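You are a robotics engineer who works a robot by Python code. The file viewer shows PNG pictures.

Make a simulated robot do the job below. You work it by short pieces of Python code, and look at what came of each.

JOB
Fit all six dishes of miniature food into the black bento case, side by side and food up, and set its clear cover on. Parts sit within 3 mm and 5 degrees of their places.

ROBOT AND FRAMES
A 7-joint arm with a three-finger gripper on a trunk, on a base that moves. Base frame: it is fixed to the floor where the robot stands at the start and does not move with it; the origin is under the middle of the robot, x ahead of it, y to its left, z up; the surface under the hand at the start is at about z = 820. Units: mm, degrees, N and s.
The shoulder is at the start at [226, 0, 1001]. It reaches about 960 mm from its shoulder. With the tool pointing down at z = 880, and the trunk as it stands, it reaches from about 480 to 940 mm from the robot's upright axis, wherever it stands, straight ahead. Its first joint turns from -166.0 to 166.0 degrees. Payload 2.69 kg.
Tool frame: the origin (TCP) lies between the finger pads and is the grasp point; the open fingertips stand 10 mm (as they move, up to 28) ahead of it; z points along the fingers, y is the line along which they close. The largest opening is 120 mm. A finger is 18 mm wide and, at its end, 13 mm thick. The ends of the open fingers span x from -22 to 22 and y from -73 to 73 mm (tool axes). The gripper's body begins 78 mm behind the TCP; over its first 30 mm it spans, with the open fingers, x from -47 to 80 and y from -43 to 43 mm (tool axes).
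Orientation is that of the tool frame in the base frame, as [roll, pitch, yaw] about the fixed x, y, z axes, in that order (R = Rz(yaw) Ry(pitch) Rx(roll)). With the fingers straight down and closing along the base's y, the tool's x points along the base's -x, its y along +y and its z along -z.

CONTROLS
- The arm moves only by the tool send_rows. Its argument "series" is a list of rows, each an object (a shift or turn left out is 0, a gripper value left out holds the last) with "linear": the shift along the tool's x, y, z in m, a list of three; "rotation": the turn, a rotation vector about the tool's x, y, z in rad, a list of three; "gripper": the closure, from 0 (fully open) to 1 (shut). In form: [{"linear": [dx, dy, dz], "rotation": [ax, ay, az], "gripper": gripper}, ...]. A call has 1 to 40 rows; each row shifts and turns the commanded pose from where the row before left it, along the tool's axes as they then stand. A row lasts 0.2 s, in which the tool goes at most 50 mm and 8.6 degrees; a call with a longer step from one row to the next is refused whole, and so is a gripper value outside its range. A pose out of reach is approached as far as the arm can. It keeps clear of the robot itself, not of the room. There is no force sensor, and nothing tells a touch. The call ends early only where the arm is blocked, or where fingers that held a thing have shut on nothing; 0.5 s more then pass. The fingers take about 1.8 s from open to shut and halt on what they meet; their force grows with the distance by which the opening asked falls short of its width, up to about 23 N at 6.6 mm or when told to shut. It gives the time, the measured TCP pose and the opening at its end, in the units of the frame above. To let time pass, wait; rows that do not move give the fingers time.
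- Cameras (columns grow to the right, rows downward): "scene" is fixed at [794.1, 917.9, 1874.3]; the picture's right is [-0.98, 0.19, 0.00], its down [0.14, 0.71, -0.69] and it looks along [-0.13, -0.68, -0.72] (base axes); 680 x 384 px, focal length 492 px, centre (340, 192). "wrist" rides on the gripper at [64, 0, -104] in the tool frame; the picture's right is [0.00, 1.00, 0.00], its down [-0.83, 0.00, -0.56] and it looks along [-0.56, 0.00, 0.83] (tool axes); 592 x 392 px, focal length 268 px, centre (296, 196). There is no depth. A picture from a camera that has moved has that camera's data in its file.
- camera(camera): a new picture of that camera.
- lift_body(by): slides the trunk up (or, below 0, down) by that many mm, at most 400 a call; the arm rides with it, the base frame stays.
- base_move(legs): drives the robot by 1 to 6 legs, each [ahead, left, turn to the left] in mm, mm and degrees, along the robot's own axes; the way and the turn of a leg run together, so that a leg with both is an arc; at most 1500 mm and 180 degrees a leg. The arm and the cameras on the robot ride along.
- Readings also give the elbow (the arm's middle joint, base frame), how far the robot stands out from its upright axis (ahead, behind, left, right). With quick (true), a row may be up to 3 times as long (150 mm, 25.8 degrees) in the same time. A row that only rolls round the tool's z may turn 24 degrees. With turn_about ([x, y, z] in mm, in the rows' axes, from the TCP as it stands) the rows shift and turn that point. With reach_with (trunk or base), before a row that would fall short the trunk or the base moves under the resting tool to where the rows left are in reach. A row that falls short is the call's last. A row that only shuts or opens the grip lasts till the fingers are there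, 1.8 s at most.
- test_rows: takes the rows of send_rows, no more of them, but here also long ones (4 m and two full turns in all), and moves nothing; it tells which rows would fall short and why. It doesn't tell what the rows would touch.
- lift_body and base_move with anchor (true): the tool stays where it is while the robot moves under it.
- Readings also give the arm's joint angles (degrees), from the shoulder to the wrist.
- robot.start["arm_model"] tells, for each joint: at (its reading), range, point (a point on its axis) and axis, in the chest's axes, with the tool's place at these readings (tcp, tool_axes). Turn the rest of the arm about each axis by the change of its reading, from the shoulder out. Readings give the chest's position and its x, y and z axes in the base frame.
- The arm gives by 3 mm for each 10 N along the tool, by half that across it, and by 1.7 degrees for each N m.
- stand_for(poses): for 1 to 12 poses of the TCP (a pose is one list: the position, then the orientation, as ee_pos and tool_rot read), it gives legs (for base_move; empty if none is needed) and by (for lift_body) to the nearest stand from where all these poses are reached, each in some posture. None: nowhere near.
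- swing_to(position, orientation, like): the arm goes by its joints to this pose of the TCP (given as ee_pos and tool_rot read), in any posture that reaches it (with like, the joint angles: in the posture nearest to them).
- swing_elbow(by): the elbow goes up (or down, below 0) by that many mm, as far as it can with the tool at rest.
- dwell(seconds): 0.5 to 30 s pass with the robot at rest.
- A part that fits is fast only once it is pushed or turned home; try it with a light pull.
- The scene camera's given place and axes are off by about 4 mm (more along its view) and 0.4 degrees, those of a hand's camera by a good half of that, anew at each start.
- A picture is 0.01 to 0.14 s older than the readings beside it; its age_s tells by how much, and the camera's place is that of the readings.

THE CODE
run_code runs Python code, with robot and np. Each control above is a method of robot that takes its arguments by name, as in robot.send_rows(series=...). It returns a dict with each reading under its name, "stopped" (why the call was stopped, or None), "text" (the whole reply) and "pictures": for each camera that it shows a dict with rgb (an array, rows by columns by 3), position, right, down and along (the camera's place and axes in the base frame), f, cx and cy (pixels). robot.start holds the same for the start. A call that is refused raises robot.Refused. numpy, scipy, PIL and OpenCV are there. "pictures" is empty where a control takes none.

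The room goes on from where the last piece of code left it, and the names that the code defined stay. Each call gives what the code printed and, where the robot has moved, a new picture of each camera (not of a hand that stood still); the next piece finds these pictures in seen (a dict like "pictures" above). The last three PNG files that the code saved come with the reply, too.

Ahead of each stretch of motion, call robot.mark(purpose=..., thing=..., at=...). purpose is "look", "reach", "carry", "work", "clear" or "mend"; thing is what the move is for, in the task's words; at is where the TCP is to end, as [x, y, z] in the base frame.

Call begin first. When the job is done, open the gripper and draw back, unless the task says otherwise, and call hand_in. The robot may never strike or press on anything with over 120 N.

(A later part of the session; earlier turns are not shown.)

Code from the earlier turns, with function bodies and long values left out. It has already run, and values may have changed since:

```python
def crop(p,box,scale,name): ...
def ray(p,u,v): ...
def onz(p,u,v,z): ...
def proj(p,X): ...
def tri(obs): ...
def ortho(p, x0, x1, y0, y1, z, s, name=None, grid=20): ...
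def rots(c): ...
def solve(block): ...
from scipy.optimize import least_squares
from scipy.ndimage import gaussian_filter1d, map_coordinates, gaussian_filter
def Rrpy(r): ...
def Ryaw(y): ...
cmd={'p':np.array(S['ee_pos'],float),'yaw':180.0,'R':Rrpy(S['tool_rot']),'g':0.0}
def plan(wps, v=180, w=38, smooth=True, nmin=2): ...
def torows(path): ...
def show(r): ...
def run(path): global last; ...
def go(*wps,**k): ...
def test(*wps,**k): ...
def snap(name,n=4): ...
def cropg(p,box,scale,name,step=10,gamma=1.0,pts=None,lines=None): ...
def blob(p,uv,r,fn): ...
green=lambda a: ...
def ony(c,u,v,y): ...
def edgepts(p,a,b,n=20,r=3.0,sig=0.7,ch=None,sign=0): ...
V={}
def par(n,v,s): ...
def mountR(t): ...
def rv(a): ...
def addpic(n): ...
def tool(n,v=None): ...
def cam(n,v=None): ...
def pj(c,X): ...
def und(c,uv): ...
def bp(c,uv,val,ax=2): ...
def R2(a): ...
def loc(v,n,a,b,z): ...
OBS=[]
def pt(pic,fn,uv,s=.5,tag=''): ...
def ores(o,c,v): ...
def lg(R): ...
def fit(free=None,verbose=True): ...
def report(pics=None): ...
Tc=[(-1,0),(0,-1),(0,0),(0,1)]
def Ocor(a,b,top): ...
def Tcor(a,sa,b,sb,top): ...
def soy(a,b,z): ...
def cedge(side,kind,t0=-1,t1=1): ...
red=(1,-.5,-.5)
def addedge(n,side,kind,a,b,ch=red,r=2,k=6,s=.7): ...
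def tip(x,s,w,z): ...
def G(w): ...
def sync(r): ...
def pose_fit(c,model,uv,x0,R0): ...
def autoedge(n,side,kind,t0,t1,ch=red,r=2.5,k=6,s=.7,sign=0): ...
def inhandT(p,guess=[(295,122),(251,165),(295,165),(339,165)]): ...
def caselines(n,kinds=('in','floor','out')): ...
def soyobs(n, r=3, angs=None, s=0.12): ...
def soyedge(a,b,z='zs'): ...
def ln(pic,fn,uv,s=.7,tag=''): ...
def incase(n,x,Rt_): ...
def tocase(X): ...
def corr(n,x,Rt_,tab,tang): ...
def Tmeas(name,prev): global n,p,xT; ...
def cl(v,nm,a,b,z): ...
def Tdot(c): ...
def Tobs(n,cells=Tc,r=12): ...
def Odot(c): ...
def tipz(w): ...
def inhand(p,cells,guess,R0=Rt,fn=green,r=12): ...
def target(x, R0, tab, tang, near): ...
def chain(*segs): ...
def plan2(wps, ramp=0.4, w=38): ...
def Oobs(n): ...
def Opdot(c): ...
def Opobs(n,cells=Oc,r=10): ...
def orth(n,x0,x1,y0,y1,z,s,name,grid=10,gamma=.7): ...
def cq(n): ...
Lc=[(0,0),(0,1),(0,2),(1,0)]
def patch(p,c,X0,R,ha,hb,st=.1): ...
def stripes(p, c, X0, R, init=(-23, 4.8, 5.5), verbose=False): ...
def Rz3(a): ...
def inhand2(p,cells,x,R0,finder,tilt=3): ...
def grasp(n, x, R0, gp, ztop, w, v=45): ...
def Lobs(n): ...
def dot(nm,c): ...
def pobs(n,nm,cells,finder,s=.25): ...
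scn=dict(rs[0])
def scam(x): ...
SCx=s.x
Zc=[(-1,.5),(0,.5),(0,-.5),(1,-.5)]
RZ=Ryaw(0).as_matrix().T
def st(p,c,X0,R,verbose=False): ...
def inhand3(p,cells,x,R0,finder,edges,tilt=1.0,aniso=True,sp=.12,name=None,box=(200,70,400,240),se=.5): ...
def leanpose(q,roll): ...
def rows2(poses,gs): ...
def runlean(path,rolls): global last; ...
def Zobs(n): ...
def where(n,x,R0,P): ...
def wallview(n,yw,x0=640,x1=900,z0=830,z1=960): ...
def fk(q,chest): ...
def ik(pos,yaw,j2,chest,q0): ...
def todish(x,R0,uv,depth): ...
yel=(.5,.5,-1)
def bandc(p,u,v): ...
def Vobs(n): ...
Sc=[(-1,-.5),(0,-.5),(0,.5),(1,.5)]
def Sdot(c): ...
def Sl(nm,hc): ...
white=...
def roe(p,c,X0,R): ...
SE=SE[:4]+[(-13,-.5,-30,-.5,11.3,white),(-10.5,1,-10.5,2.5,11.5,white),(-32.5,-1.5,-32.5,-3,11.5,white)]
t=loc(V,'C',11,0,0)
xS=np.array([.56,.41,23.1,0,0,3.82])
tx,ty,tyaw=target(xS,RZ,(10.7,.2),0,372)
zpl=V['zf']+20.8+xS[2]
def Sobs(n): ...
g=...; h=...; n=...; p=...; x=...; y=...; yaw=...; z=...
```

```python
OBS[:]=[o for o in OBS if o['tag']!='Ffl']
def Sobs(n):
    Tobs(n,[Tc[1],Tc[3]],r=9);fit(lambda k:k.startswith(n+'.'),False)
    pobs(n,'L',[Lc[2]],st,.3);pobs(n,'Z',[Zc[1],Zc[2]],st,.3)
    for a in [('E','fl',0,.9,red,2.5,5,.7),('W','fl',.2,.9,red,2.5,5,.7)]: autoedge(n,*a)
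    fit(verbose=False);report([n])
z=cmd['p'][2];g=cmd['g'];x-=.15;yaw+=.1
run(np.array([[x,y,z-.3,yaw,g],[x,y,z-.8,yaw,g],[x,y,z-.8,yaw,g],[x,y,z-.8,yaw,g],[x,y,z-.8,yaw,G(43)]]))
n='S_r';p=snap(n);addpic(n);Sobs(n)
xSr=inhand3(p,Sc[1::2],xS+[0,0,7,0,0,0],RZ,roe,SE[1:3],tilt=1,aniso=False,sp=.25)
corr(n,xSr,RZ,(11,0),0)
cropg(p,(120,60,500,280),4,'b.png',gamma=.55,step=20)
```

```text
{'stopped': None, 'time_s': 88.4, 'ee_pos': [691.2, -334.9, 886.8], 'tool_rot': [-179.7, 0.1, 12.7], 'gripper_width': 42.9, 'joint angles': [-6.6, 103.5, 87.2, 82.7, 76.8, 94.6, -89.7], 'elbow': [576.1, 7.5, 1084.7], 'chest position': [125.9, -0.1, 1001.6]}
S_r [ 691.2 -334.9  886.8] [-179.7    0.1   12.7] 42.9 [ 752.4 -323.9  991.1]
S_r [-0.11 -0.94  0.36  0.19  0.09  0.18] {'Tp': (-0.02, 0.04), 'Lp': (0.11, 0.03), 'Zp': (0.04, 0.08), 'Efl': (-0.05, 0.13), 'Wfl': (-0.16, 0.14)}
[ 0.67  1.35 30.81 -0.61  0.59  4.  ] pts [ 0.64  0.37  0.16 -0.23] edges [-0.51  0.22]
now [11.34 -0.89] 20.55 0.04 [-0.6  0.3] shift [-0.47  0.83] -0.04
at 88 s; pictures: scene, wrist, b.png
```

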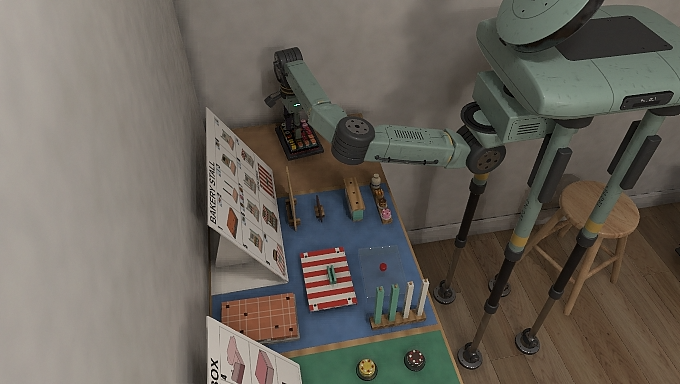

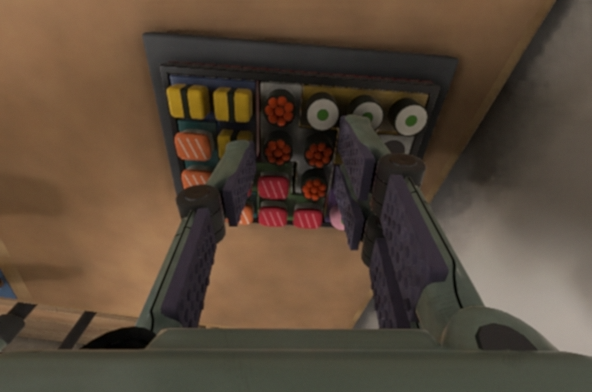

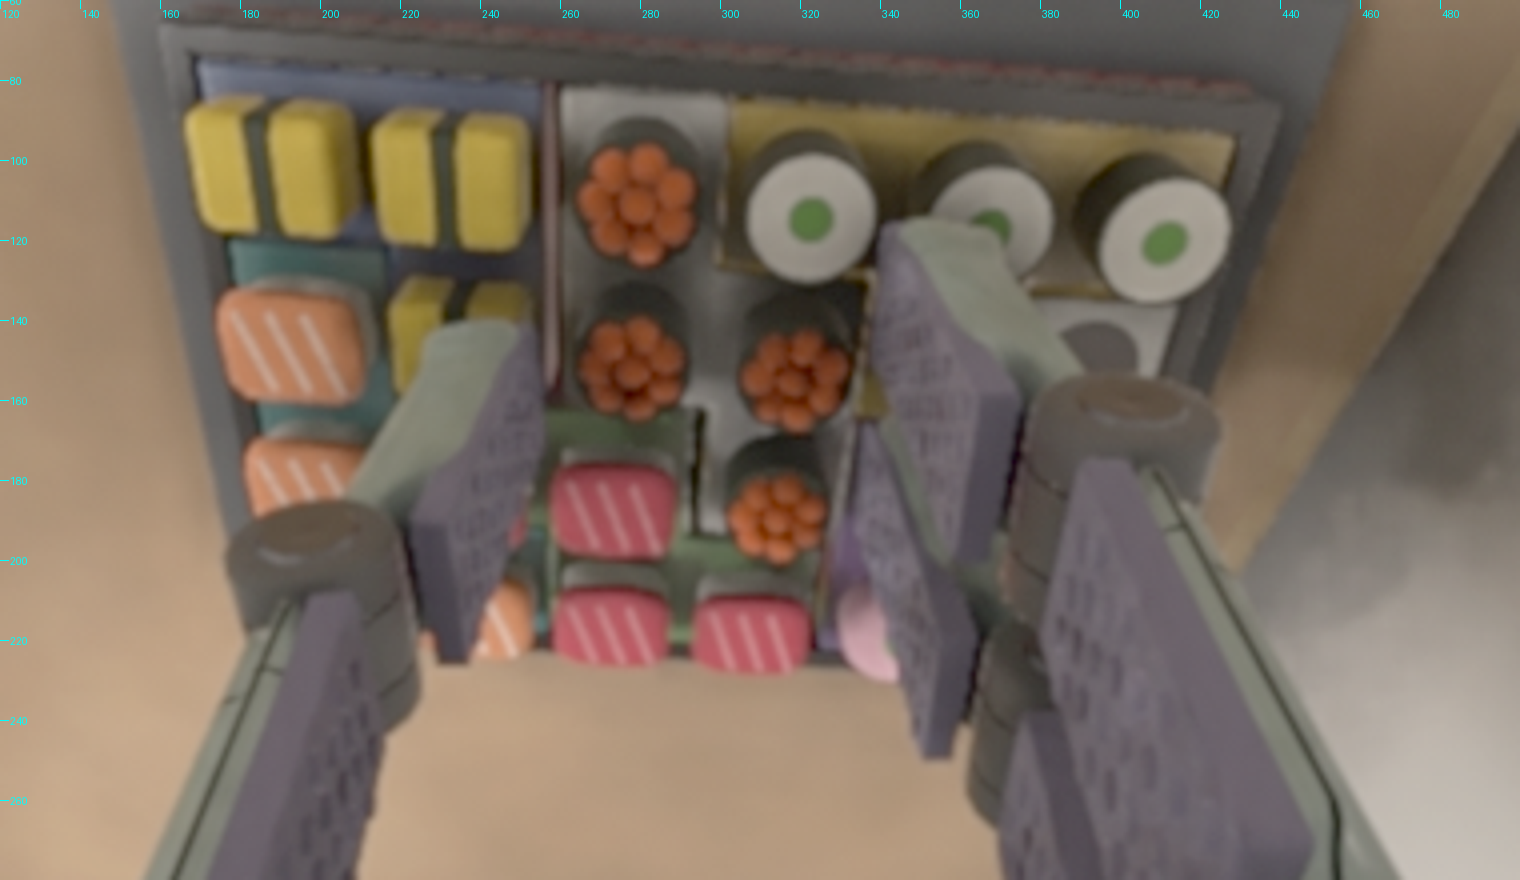

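```python
x,y,z=cmd['p'];yaw=cmd['yaw']
path=plan2([(x,y,905,yaw,G(43),70),(x-12,y+45,940,yaw-1,G(43),170),(560,170,945,357,G(44),200),(545.2,235,935,356,G(44),150),(545.2,235,920,356,G(44),50)])
tt=robot.test_rows(series=torows(path))['text'];print(tt)
if 'every row' in tt:
    robot.mark(purpose='reach',thing='clear cover',at=[545,235,882])
    run(path)
    n='K_p';p=snap(n,8);addpic(n)
    cropg(p,(60,0,540,280),3,'a.png',gamma=.7,step=20)
    def enh(p,box,scale,name,k=6,lines=None,step=20):
        I=np.log(p['rgb'].astype(float)+8);D=gaussian_filter(I,(.6,.6,0))-gaussian_filter(I,(6,6,0))
        cropg(dict(rgb=np.clip(128+D*k*128,0,255).astype(np.uint8)),box,scale,name,step=step,lines=lines)
    enh(p,(60,0,540,280),3,'b.png')
```

```text
every row is in reach
{'stopped': None, 'time_s': 92.9, 'ee_pos': [545.0, 235.6, 918.8], 'tool_rot': [-180.0, 0.1, -3.9], 'gripper_width': 42.9, 'joint angles': [-98.6, 103.2, 72.9, 119.2, 70.0, 97.9, -20.1], 'elbow': [204.8, 350.5, 1094.3], 'chest position': [125.9, -0.1, 1001.3]}
K_p [545.  235.6 918.8] [-180.     0.1   -3.9] 42.9 [ 608.7  229.2 1024. ]
at 93 s; pictures: scene, wrist, a.png, b.png
```

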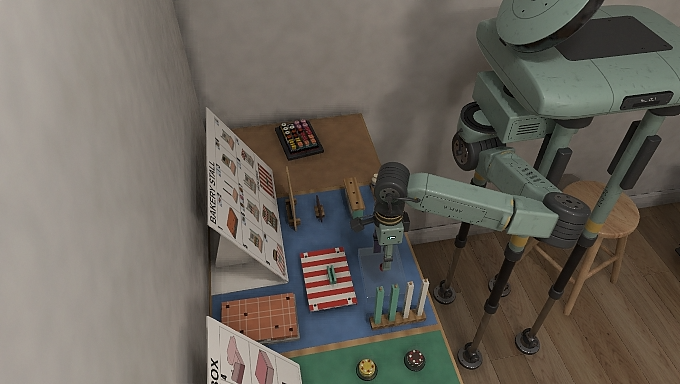

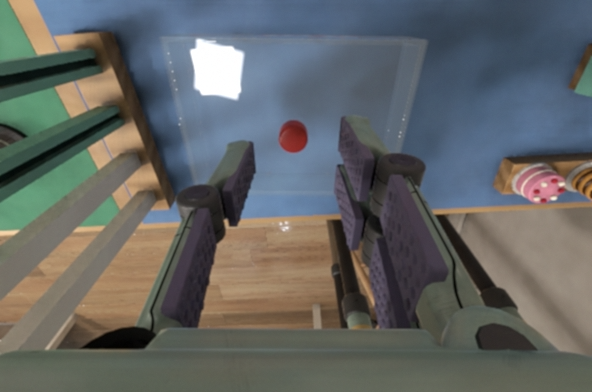

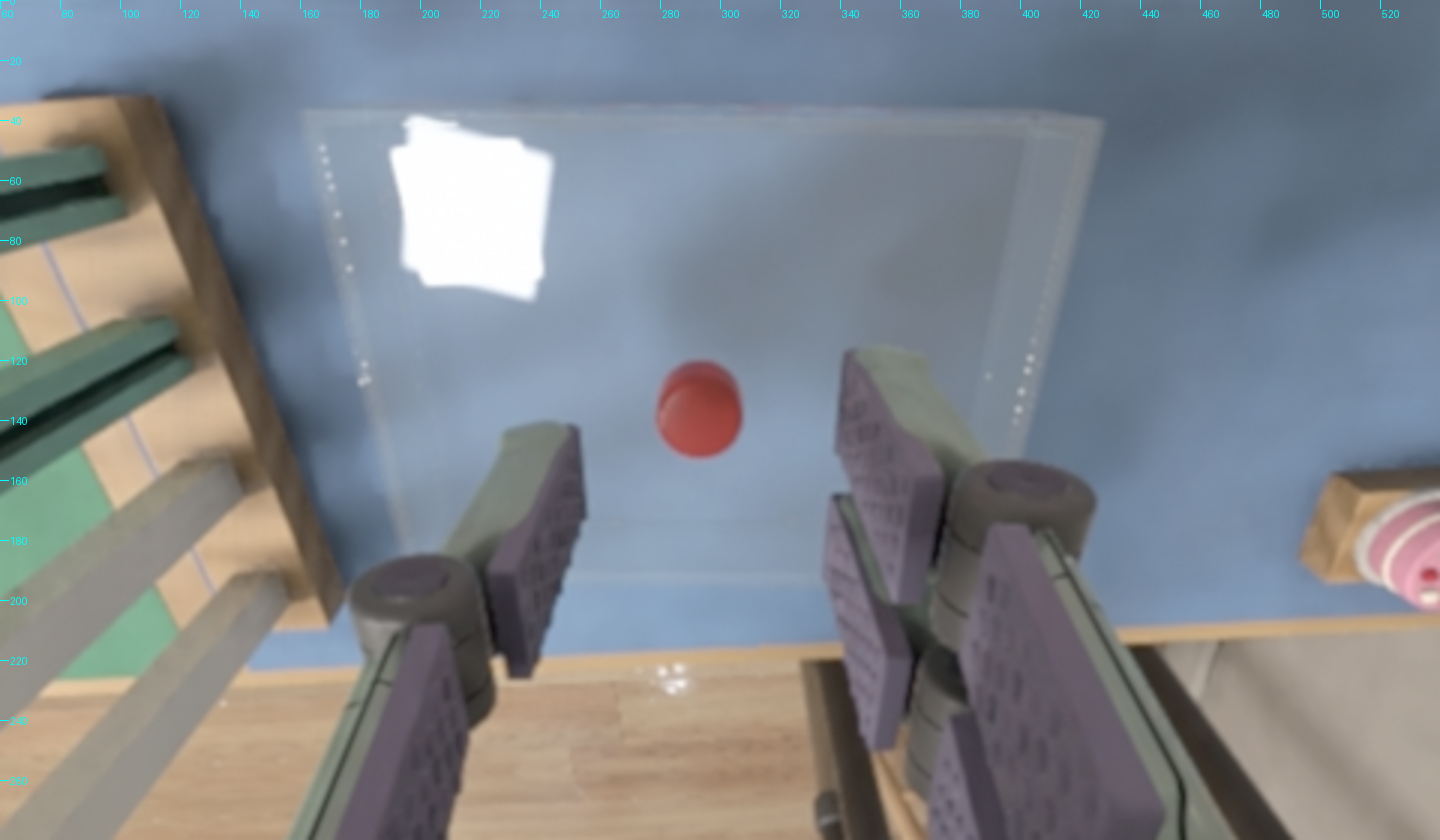

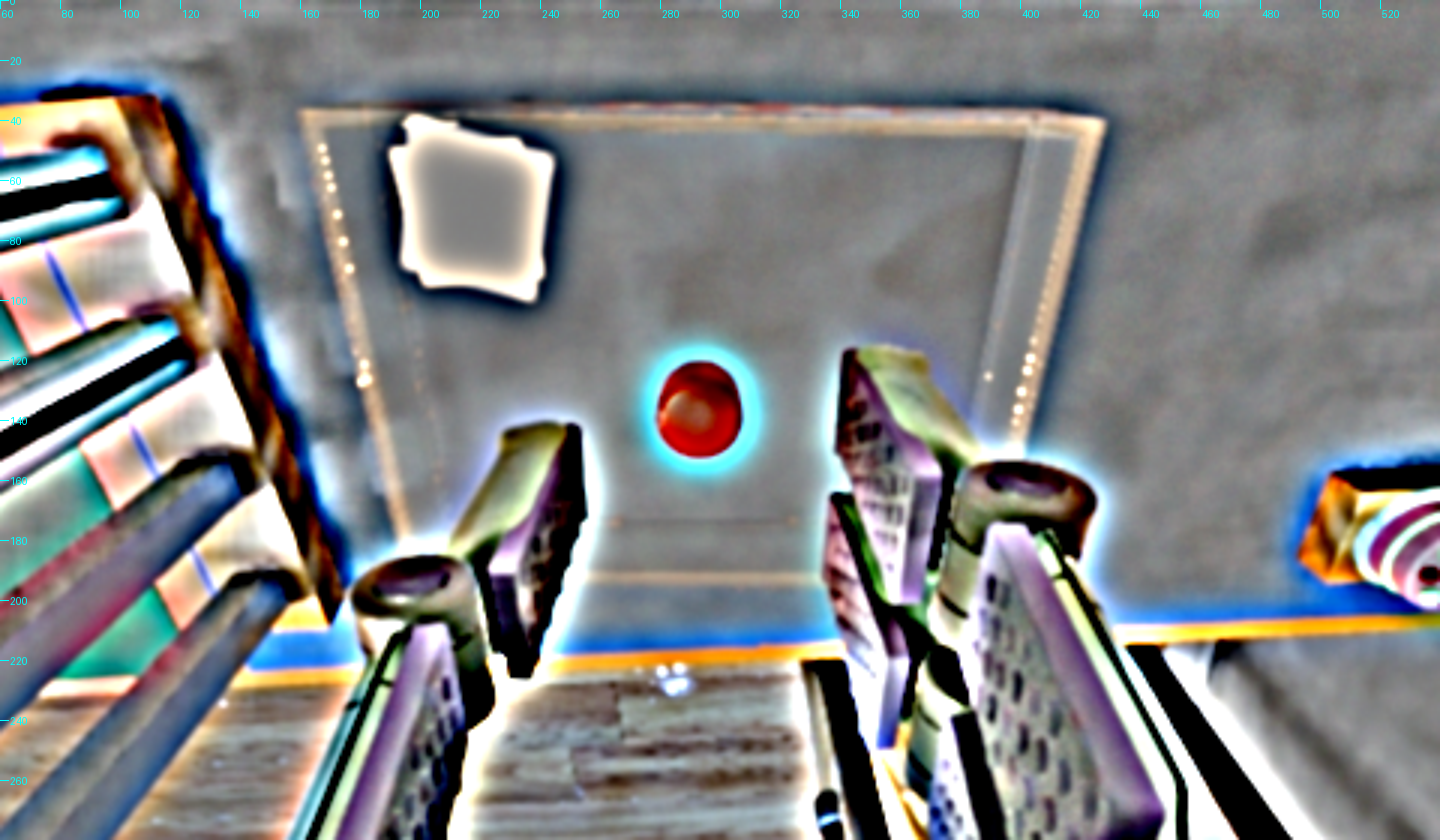

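```python
c=cam(n);sc=scam(SCx);cs=dict(o=sc['position'],R=np.array([sc['right'],sc['down'],sc['along']]).T,f=492.,cx=340.,cy=192.,k1=0)
warm=(1,.3,-.6)
E={'L':edgepts(p,(162,44),(190,168),10,3,ch=warm,sign=-1),'R':edgepts(p,(427,45),(403,145),10,3,ch=warm,sign=1),'N':edgepts(p,(256,194),(330,194.7),8,2.5,ch=warm,sign=-1),
   'Fb':edgepts(p,(250,34.5),(400,36),8,2.5,ch=warm,sign=1)}
kn=np.array([edgepts(p,np.array([293,136.3])+np.array([14.2*np.cos(t),16*np.sin(t)])+np.array([np.sin(t),-np.cos(t)])*.01,np.array([293,136.3])+np.array([14.2*np.cos(t),16*np.sin(t)]),1,3,ch=red)[0] for t in np.radians(np.arange(0,360,15))])
ks=np.array([edgepts(scn,np.array([383.2,267])+np.array([3.7*np.cos(t),4.3*np.sin(t)])+np.array([np.sin(t),-np.cos(t)])*.01,np.array([383.2,267])+np.array([3.7*np.cos(t),4.3*np.sin(t)]),1,2,ch=red,sig=.4)[0] for t in np.radians(np.arange(0,360,30))])
def cylres(c,cen,r,z0,z1,pts):
    th=np.radians(np.arange(0,360,5));P=np.vstack([np.c_[cen[0]+r*np.cos(th),cen[1]+r*np.sin(th),0*th+z] for z in (z0,z1)]);uv=pj(c,P)
    N=np.c_[np.cos(th),np.sin(th)];return (pts@N.T-(uv@N.T).max(0)).max(1)
def lres(c,P,q):
    a,b=pj(c,P);t=(b-a)/np.linalg.norm(b-a);return (q-a)@[-t[1],t[0]]
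def kf(x):
    cx,cy,an,A,B,H,hk,r,du,dv=x;W=lambda a,b,z:np.r_[np.array([cx,cy])+R2(an)@[a,b],820+z]
    out=[lres(c,[W(-A,B,H),W(A,B,H)],E['L']),lres(c,[W(-A,-B,H),W(A,-B,H)],E['R']),lres(c,[W(-A,-B,H),W(-A,B,H)],E['N']),lres(c,[W(A,-B,0),W(A,B,0)],E['Fb']),
         pj(c,W(A,B,H))-(159.7,36),pj(c,W(A,-B,H))-(429,39.3),cylres(c,(cx,cy),r,820+H,820+H+hk,kn)*2,cylres(cs,(cx,cy),r,820+H,820+H+hk,ks+[du,dv])]
    for (a,b),o in [((-A,-B),(478.5,141)),((A,-B),(586,135)),((A,B),(597,288))]: out.append(pj(cs,W(a,b,H))-pj(cs,[*o,820.3])-[du,dv])
    return np.r_[np.concatenate(out),du/3,dv/3]
s=least_squares(kf,[545,236,-4.7,52,74.5,30,18,9,0,0]);KX=s.x;print(s.x,np.sqrt(np.diag(np.linalg.inv(s.jac.T@s.jac)))*.5);print(s.fun)
print('inner bottom edges',(bp(c,np.array([(295,173.7),(400,50),(387,120)]),820)[:,:2]-KX[:2])@R2(KX[2]))
print('inner top edges',(bp(c,np.array([(295,44),(419,50),(169,50)]),820+KX[5]-2)[:,:2]-KX[:2])@R2(KX[2]))
print(V['zfl'],V['wt'],V['ci'])
cropg(p,(265,110,325,162),14,'a.png');enh(p,(360,20,450,130),9,'b.png',step=10)
```

```text
[546.99 236.7   -4.59  50.38  71.41  37.1   16.01   7.78  -0.45  -0.28] [0.49 0.06 0.08 0.46 0.6  1.39 0.36 0.08 0.21 0.33]
[ 0.11  1.38 -0.19 -0.42 -0.05 -0.68 -0.22  0.55 -0.08  0.26  0.13 -0.09 -0.12  0.15  0.02 -0.1  -0.23  0.04 -0.19  2.05  2.16  1.67  1.88  1.98  1.79  1.5
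  1.51  0.82  0.97  1.02  0.57  0.52  0.47  0.33 -0.75  1.65 -0.76  1.67  2.14  1.52  0.76  0.24 -0.1  -0.33 -0.42 -0.41 -0.22  0.18  1.06  2.08  2.09  1.9
  0.88 -0.6  -1.97 -2.63 -2.95 -2.61 -2.11 -0.88  0.7   1.69  0.4  -0.01 -0.65 -0.86 -0.95 -0.78 -0.1  -0.19 -0.31 -0.16 -0.21 -0.15  0.02  0.79  1.04 -0.08
  0.23 -1.98 -0.15 -0.09]
inner bottom edges [[-51.35  -1.26]
 [ 42.77 -69.98]
 [ -4.08 -70.69]]
inner top edges [[ 48.07  -0.63]
 [ 45.94 -68.43]
 [ 44.46  68.38]]
830.7755742763752 3.6002575208028817 0.47649130460637745
at 93 s; pictures: a.png, b.png
```

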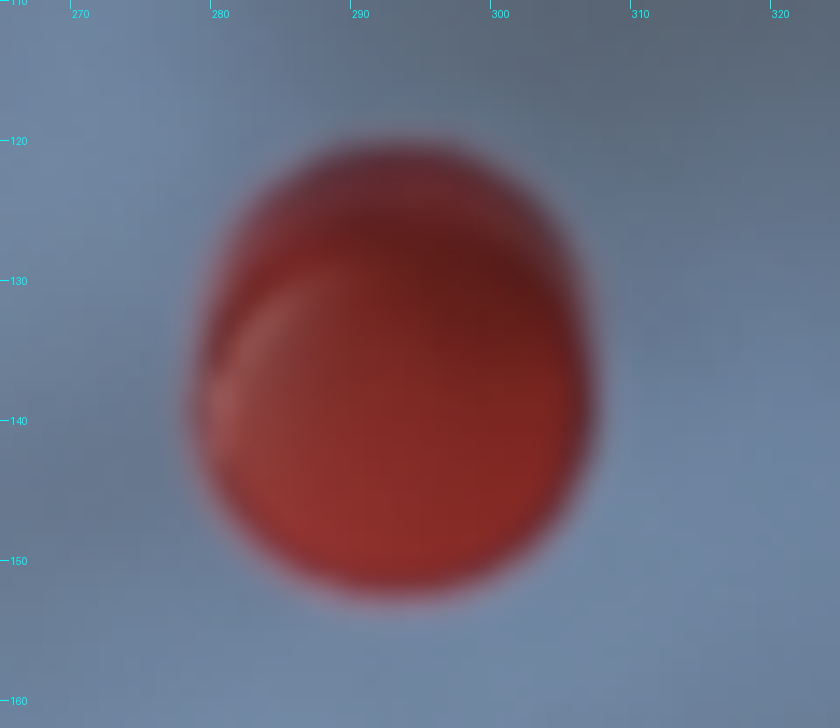

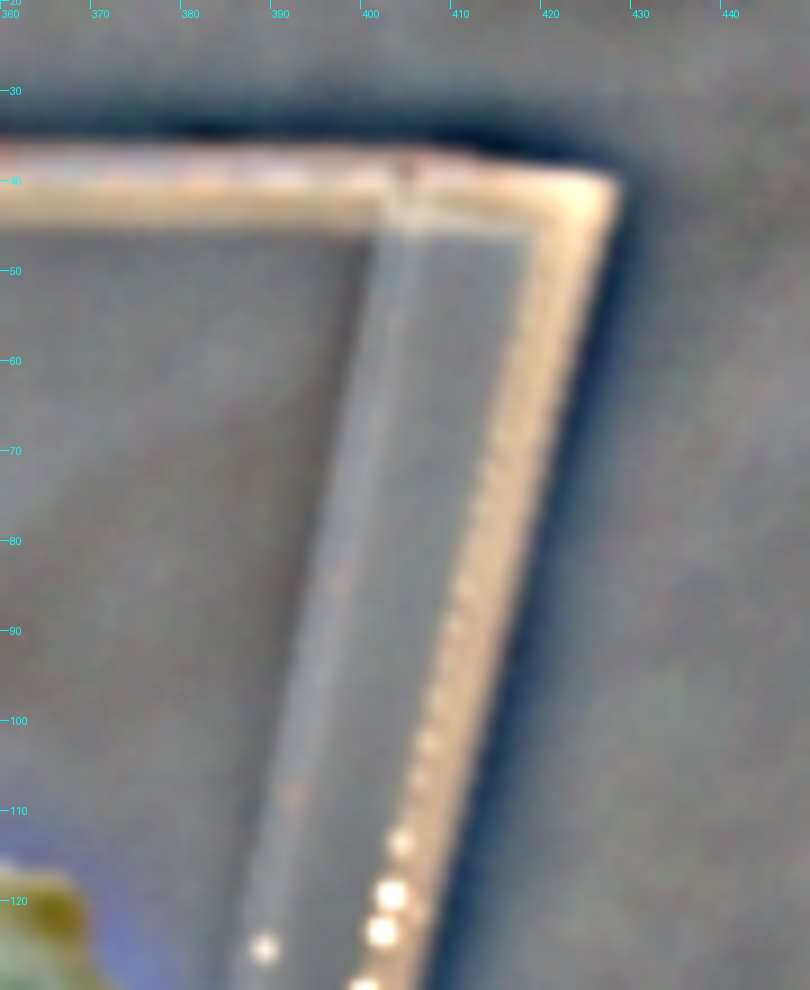

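```python
def prof(p,a,b,r=12,N=40):
    a=np.array(a,float);b=np.array(b,float);t=(b-a)/np.linalg.norm(b-a);nr=np.array([-t[1],t[0]]);ss=np.arange(-r,r+.01,.25)
    xy=a+np.linspace(0,1,N)[:,None,None]*(b-a)+ss[None,:,None]*nr-.5
    I=np.stack([map_coordinates(p['rgb'][...,j].astype(float),[xy[...,1],xy[...,0]],order=1) for j in range(3)],-1)
    return ss,np.median(I,0),(a+b)/2,nr
def steps(p,a,b,r=12,thr=.5,ch=(.5,.35,.15)):
    ss,I,m,nr=prof(p,a,b,r);g=gaussian_filter1d(I@np.array(ch),2.5,order=1)*4;out=[]
    for i in range(2,len(g)-2):
        if abs(g[i])>thr and abs(g[i])>=abs(g[i-1]) and abs(g[i])>abs(g[i+1]):
            d=.5*(g[i-1]-g[i+1])/(g[i-1]-2*g[i]+g[i+1]);out.append((*np.round(m+(ss[i]+d*.25)*nr,2),round(g[i],1)))
    return [tuple(float(v) for v in o) for o in out]
for nm,a,b,r in [('Rtop1',(425,52),(419.2,75),11),('Rtop2',(415.5,90),(410,112),11),('Rbot1',(403,52),(398,75),7),('Rbot2',(394,92),(389,115),7),
   ('Ltop1',(162.5,48),(168.5,75),11),('Ltop2',(182,135),(189,165),11),('Lbot1',(181,50),(186,75),6),('Lbot2',(199,130),(206,162),8),
   ('Ntop1',(256,194),(290,194.3),6),('Ntop2',(295,194.3),(328,194.7),6),('Nbot1',(262,174),(292,174),6),('Nbot2',(297,174),(328,174),6),('F1',(250,39),(300,39.3),9),('F2',(345,40),(395,40.6),9),('F0',(172,38),(186,38),9)]:
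    print(nm,steps(p,a,b,r))
```

```text
Rtop1 [(422.56, 63.62, 7.2), (417.94, 62.45, 0.7), (415.73, 61.89, -2.0)]
Rtop2 [(421.31, 103.14, -0.5), (418.49, 102.44, -0.5), (413.41, 101.17, 6.7), (409.27, 100.13, 1.3), (406.97, 99.55, -2.9)]
Rbot1 [(401.45, 63.71, -1.3), (398.73, 63.12, -3.5), (395.05, 62.32, 0.5)]
Rbot2 [(395.62, 104.39, 0.6), (390.7, 103.33, -3.2)]
Ltop1 [(174.93, 59.41, -0.6), (171.14, 60.25, 7.1), (168.78, 60.77, -4.5), (166.86, 61.2, -3.6), (164.8, 61.66, -3.3), (159.85, 62.76, -0.9), (157.88, 63.19, -1.1), (155.81, 63.65, -0.9)]
Ltop2 [(193.6, 148.11, -0.6), (190.89, 148.74, 2.2), (185.53, 149.99, -5.5), (181.89, 150.84, -4.9), (176.07, 152.2, -1.2)]
Lbot1 [(188.47, 61.51, -1.3), (185.3, 62.14, -1.6), (179.67, 63.27, -0.8)]
Lbot2 [(206.76, 145.07, 0.6), (204.44, 145.58, -1.0), (202.07, 146.09, -0.7)]
Ntop1 [(273.03, 190.74, 3.3), (273.0, 194.59, -2.3)]
Ntop2 [(311.54, 190.87, 3.2), (311.49, 195.36, -2.9)]
Nbot1 [(277.0, 172.89, -1.2), (277.0, 175.73, 0.8), (277.0, 177.98, 0.8)]
Nbot2 [(312.5, 172.61, -1.2), (312.5, 175.1, 1.0), (312.5, 178.57, 0.7)]
F1 [(275.05, 30.92, -0.6), (275.03, 34.78, 6.5), (275.01, 38.24, 4.6)]
F2 [(370.05, 36.04, 6.2), (369.98, 41.7, -1.1), (369.94, 45.05, -3.2)]
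F0 [(179.0, 29.87, 0.8), (179.0, 33.69, -2.1), (179.0, 36.73, 8.3), (179.0, 41.38, -2.8)]
at 93 s; pictures: none, as the robot has not moved
```

```python
KE=dict(Rt=[(422.56,63.62),(413.41,101.17)],Lt=[(164.8,61.66),(185.53,150)],Nt=[(273,194.6),(311.5,195.36)],Ft=[(179,36.73),(275,38.24)],Fb=[(275,34.78),(370,36.04)],Rbi=[(398.73,63.12),(390.7,103.33)],Nbi=[(277,172.8),(312.5,172.8)])
def kedge(nm,A,B,H,t):
    s=nm[0];z=H-.4 if nm[1]=='t' else 0
    if nm.endswith('i'): A,B=A-t,B-t
    return {'R':[(-A,-B,z),(A,-B,z)],'L':[(-A,B,z),(A,B,z)],'N':[(-A,-B,z),(-A,B,z)],'F':[(A,-B,z),(A,B,z)]}[s]
def kf(x):
    cx,cy,an,A,dB,H,t,du,dv,dz,hk,r=x;B=A+22+dB;W=lambda a,b,z:np.r_[np.array([cx,cy])+R2(an)@[a,b],820+dz+z]
    out=[lres(c,[W(*P) for P in kedge(k,A,B,H,t)],np.array(q))/.4 for k,q in KE.items()]
    for (a,b),o in [((-A,-B),(478.5,141)),((A,-B),(586,135)),((A,B),(597,288))]: out.append(pj(cs,W(a,b,H))-pj(cs,[*o,820.3])-[du,dv])
    out+=[cylres(c,(cx,cy),r,820+dz+H,820+dz+H+hk,kn[::3])/.7,cylres(cs,(cx,cy),r,820+dz+H,820+dz+H+hk,ks[::3]+[du,dv])/.7]
    return np.r_[np.concatenate(out),du/3,dv/3,dB/.15,(t-3)/.5,dz/.8]
s=least_squares(kf,[545,236,-4.7,52,0,30,3,0,0,0,14,8.5]);KX=s.x;print(s.x,np.sqrt(np.diag(np.linalg.inv(s.jac.T@s.jac))));print(s.fun)
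```

```text
[545.66 236.86  -4.63  51.82   0.08  31.22   2.94  -0.08   0.74   0.22  18.88   7.72] [0.31 0.11 0.13 0.29 0.13 0.79 0.37 0.38 0.41 0.76 0.98 0.2 ]
[ 0.28  0.57 -0.19 -0.2   1.77  0.91  0.27 -0.39  0.3   0.24 -0.37 -0.1  -0.86  0.12  0.34  0.29  0.44 -0.51 -0.15 -0.8   2.08  0.42 -0.3   0.25  1.97 -0.48
 -3.   -0.74  0.53 -1.58 -0.05 -0.75 -0.03  0.25  0.53 -0.11  0.28]
at 93 s; pictures: none, as the robot has not moved
```

```python
t,R=tool('K_p');q=cmd['p']+np.r_[KX[:2]-t[:2],0]
run(plan2([(q[0],q[1],899,360+KX[2],G(32),40)]))
n='K_p2';p=snap(n,8);addpic(n)
cropg(p,(260,115,335,185),12,'a.png',gamma=.7)
def klines(c,W,A=52,B=74.05,H=31,t=3): return [pj(c,[W(*P) for P in kedge(s+k,A,B,H,t)]) for s in 'RLNF' for k in ('t','bi')]
enh(p,(100,10,500,250),3,'b.png')
```

```text
{'stopped': None, 'time_s': 94.3, 'ee_pos': [546.2, 236.3, 898.4], 'tool_rot': [180.0, 0.1, -4.8], 'gripper_width': 32.7, 'joint angles': [-98.7, 101.7, 75.3, 120.3, 72.4, 96.4, -19.3], 'elbow': [205.2, 353.2, 1083.7], 'chest position': [125.9, -0.1, 1001.3]}
K_p2 [546.2 236.3 898.4] [180.    0.1  -4.8] 32.7 [ 609.7  231.  1001.6]
at 94 s; pictures: scene, wrist, a.png, b.png
```

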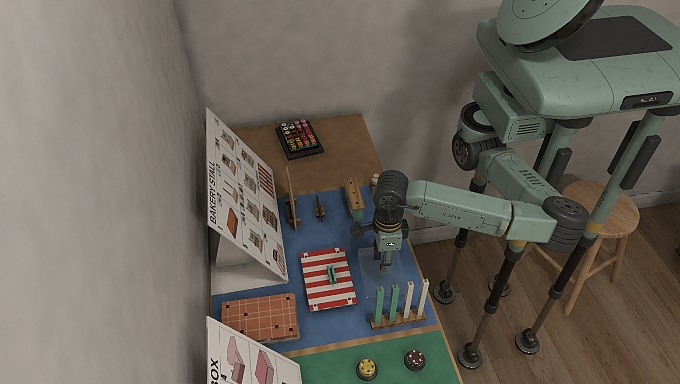

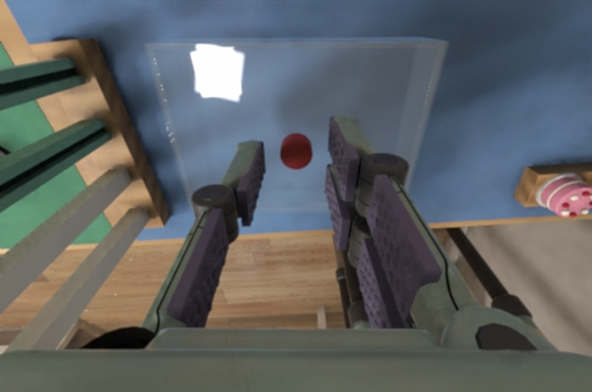

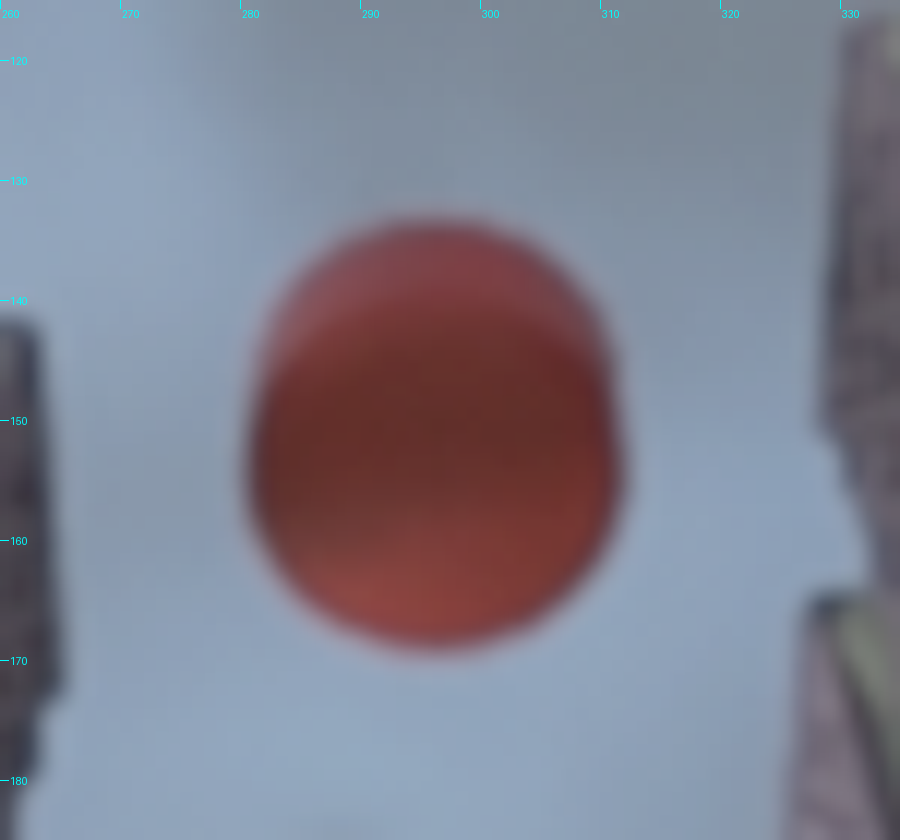

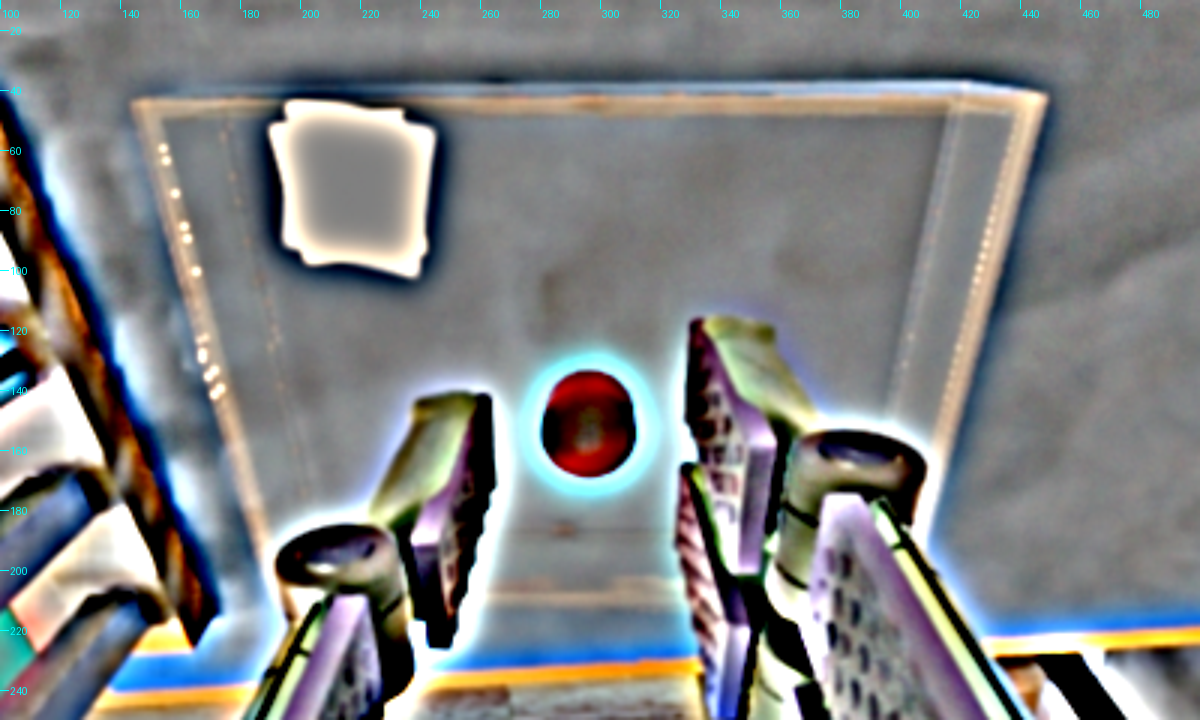

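```python
def step1(p,a,b,sign,r=2.5,ch=(.6,.3,.1)):
    ss,I,m,nr=prof(p,a,b,r+4);g=gaussian_filter1d(I@np.array(ch),2.5,order=1)*4;g=abs(g) if sign==0 else g*sign;gg=np.where(abs(ss)<=r,g,-99);i=gg.argmax()
    if abs(ss[i])>=r or g[i]<.6: return None
    d=.5*(g[i-1]-g[i+1])/(g[i-1]-2*g[i]+g[i+1]);return m+(ss[i]+d*.25)*nr
def kdetect(p,c,W,spec,A=52,B=74.05,H=31,t=3,r=2.5):
    out={}
    for k,inside_bright,segs in spec:
        P0,P1=np.array(kedge(k,A,B,H,t),float);q=[]
        for t0,t1 in segs:
            a,b=pj(c,[W(*(P0+(P1-P0)*u)) for u in (t0,t1)]);tt=(b-a)/np.linalg.norm(b-a);nr=np.array([-tt[1],tt[0]])
            sg=np.sign(nr@(pj(c,W(0,0,P0[2]))-a))*inside_bright;e=step1(p,a,b,sg,r)
            if e is not None: q.append(e)
        if q: out[k]=np.array(q)
    return out
c2=cam('K_p2');Wk=lambda a,b,z:np.r_[KX[:2]+R2(KX[2])@[a,b],820.2+z]
KE2=kdetect(p,c2,Wk,[('Rt',1,[(.4,.6),(.65,.95)]),('Lt',1,[(.2,.38),(.65,.95)]),('Nt',1,[(.39,.5),(.5,.66)]),('Ft',1,[(.1,.3),(.4,.6),(.88,.97)]),('Rbi',-1,[(.4,.6),(.65,.95)]),('Nbi',1,[(.38,.5),(.55,.66)])],r=2)
print(KE2)
def kf2(x):
    cx,cy,an,A,dB,H,t,du,dv,dz=x[:10];B=A+22+dB;W=lambda a,b,z:np.r_[np.array([cx,cy])+R2(an)@[a,b],820+dz+z]
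    out=[lres(c,[W(*P) for P in kedge(k,A,B,H,t)],np.array(q))/.4 for k,q in KE.items()]
    cc=dict(c2,o=c2['o']+x[10:13],R=rv(x[13:16])@c2['R'])
    out+=[lres(cc,[W(*P) for P in kedge(k,A,B,H,t)],np.array(q))/.4 for k,q in KE2.items()]
    for (a,b),o in [((-A,-B),(478.5,141)),((A,-B),(586,135)),((A,B),(597,288))]: out.append(pj(cs,W(a,b,H))-pj(cs,[*o,820.3])-[du,dv])
    return np.r_[np.concatenate(out),du/3,dv/3,dB/.15,(t-3)/.5,dz/.8,x[10:13]/.6,x[13:16]/.15]
s=least_squares(kf2,np.r_[KX[:10],np.zeros(6)]);KX2=s.x;print(s.x,np.sqrt(np.diag(np.linalg.inv(s.jac.T@s.jac))));print(s.fun)
```

```text
{'Rt': array([[421.9 , 142.27],
       [437.69,  85.24]]), 'Lt': array([[179.25, 174.51],
       [154.54,  85.16]]), 'Nt': array([[307.76, 211.84],
       [279.21, 211.69]]), 'Ft': array([[387.93,  41.15],
       [296.22,  42.14],
       [166.53,  43.29]]), 'Rbi': array([[399.77, 124.93],
       [409.52,  78.07]]), 'Nbi': array([[307.03, 185.78]])}
[545.94 236.8   -4.48  51.58   0.25  31.     3.01   0.04   0.32   0.78   0.18  -0.13  -0.37  -0.06   0.09  -0.17] [0.28 0.12 0.11 0.25 0.12 0.69 0.34 0.57 0.58 0.74 0.32 0.39 0.29 0.12 0.11 0.11]
[ 0.2   0.29  0.42 -0.16  1.08  0.02  0.97 -0.38  0.36 -0.37 -0.44 -0.38 -1.47 -0.68  0.72  1.54 -1.39 -0.3   1.31  1.91  0.55 -0.55 -1.47 -0.09 -0.87 -0.38
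 -0.04  0.62  0.24 -0.13 -0.2  -0.46  0.01  0.11  1.68  0.01  0.98  0.3  -0.21 -0.62 -0.37  0.62 -1.15]
at 94 s; pictures: none, as the robot has not moved
```

```python
x,y,z=cmd['p'];yaw=cmd['yaw'];g=cmd['g']
path=plan2([(x,y,882.7,yaw,g,30)])
run(np.vstack([path,path[-1],[*path[-1][:4],G(6)],[*path[-1][:4],G(6)]]))
n='K_g';p=snap(n,8)
def inhandK(p,x0,spec=None,r=2.5,name=None,tilt=.5):
    c=cam('tool');x=np.array(x0,float)
    spec=spec or [('Rt',1,[(.42,.6),(.62,.8),(.8,.95)]),('Lt',1,[(.3,.45),(.6,.8),(.8,.95)]),('Nt',1,[(.44,.5),(.5,.58)]),('Ft',1,[(.1,.3),(.4,.6),(.88,.97)]),('Rbi',-1,[(.4,.6),(.65,.95)])]
    for it in range(2):
        W=lambda a,b,z,x=x:x[:3]+rv(x[3:])@RZ@[a,b,z-31]
        E=kdetect(p,c,W,spec,A=51.7,B=73.85,r=r if it==0 else 1.5)
        def f(x):
            W=lambda a,b,z:x[:3]+rv(x[3:])@RZ@[a,b,z-31]
            return np.r_[np.concatenate([lres(c,[W(*P) for P in kedge(k,51.7,73.85,31,3)],q)/.4 for k,q in E.items()]),x[3:5]/tilt]
        s=least_squares(f,x,loss='soft_l1',f_scale=1.5);x=s.x
    print(x,{k:len(q) for k,q in E.items()},s.fun)
    W=lambda a,b,z:x[:3]+rv(x[3:])@RZ@[a,b,z-31]
    if name: cropg(p,(100,10,500,260),3,name,gamma=.7,step=20,pts=np.vstack(list(E.values())))
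    return x
xK=inhandK(p,[0,.5,31,0,0,-.3],r=3.5,name='a.png')
```

```text
{'stopped': None, 'time_s': 96.4, 'ee_pos': [546.7, 238.8, 882.0], 'tool_rot': [180.0, 0.1, -4.8], 'gripper_width': 16.8, 'joint angles': [-98.8, 100.6, 77.2, 121.2, 74.3, 95.2, -19.5], 'elbow': [205.9, 352.9, 1072.8], 'chest position': [125.9, -0.1, 1001.3]}
K_g [546.7 238.8 882. ] [180.    0.1  -4.8] 16.8 [608.4 229.9 984.9]
[-0.02  0.74 30.39  0.6   0.91 -0.28] {'Rt': 3, 'Lt': 3, 'Nt': 2, 'Ft': 3, 'Rbi': 2} [ 1.01  0.64  0.21 -2.53 -0.39  1.05  0.97  0.95  0.36 -1.   -0.23 -0.23 -1.2   1.2   1.81]
at 96 s; pictures: scene, wrist, a.png
```

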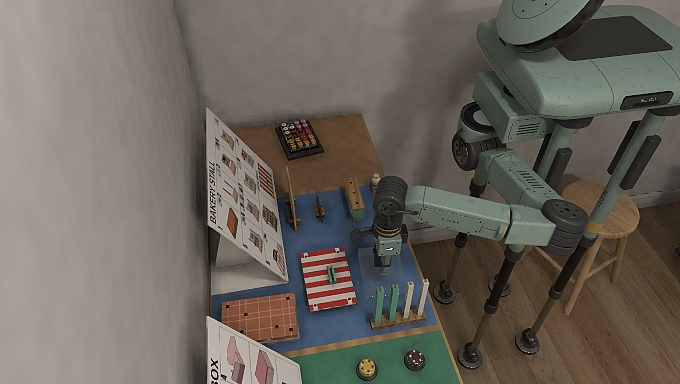

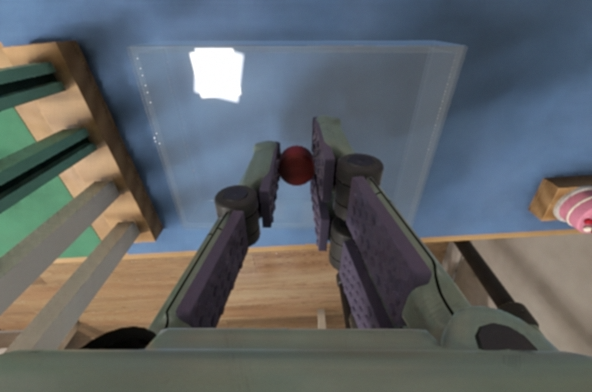

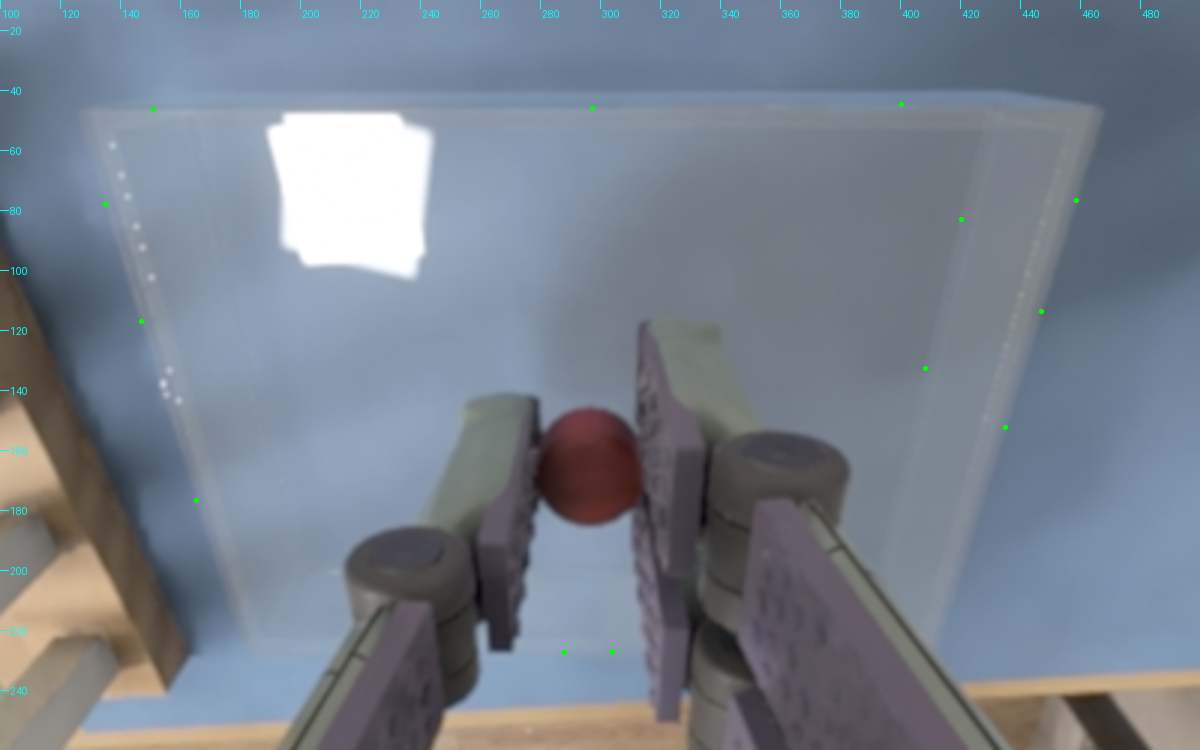

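```python
xK0=np.r_[xK[:3],0,0,xK[5]]
tx,ty,tyaw=target(xK0,RZ,(0,0),0,369);print(tx,ty,tyaw)
x,y,z=cmd['p'];yaw=cmd['yaw'];g=cmd['g']
path=plan2([(x,y,z+9,yaw,g,20),(x,y-15,930,yaw,g,90),(x+8,y-75,962,yaw+1,g,130),(600,-130,962,yaw+8,g,160),(tx-2,ty+8,940,tyaw,g,140),(tx+.2,ty+.7,930,tyaw,g,45),(tx+.2,ty+.7,909.5,tyaw,g,25)])
tt=robot.test_rows(series=torows(path[:40]))['text'];print(len(path),tt)
if 'every row' in tt:
    robot.mark(purpose='carry',thing='clear cover',at=[tx,ty,892])
    run(path)
    n='K_c';p=snap(n,8);addpic(n)
    cropg(p,(100,10,500,260),3,'b.png',gamma=.7,step=20)
    xK=inhandK(p,xK,name='a.png')
```

```text
680.1494410644762 -337.0843924037002 368.4167625295293
32 every row is in reach
{'stopped': None, 'time_s': 103.1, 'ee_pos': [680.6, -335.4, 908.3], 'tool_rot': [179.9, 0.2, 8.3], 'gripper_width': 16.8, 'joint angles': [-7.1, 107.8, 88.2, 83.7, 72.3, 93.5, -85.7], 'elbow': [569.0, 6.8, 1110.9], 'chest position': [126.0, -0.1, 1000.9]}
K_c [ 680.6 -335.4  908.3] [179.9   0.2   8.3] 16.8 [ 742.8 -326.9 1012.2]
[ 0.07  0.7  29.48  0.6  -0.28  0.02] {'Rt': 3, 'Lt': 2, 'Nt': 1, 'Ft': 2, 'Rbi': 2} [ 0.31  0.45  0.16  0.32 -0.06 -0.31 -0.03  0.17 -0.46 -1.12  1.21 -0.56]
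at 103 s; pictures: scene, wrist, b.png, a.png
```

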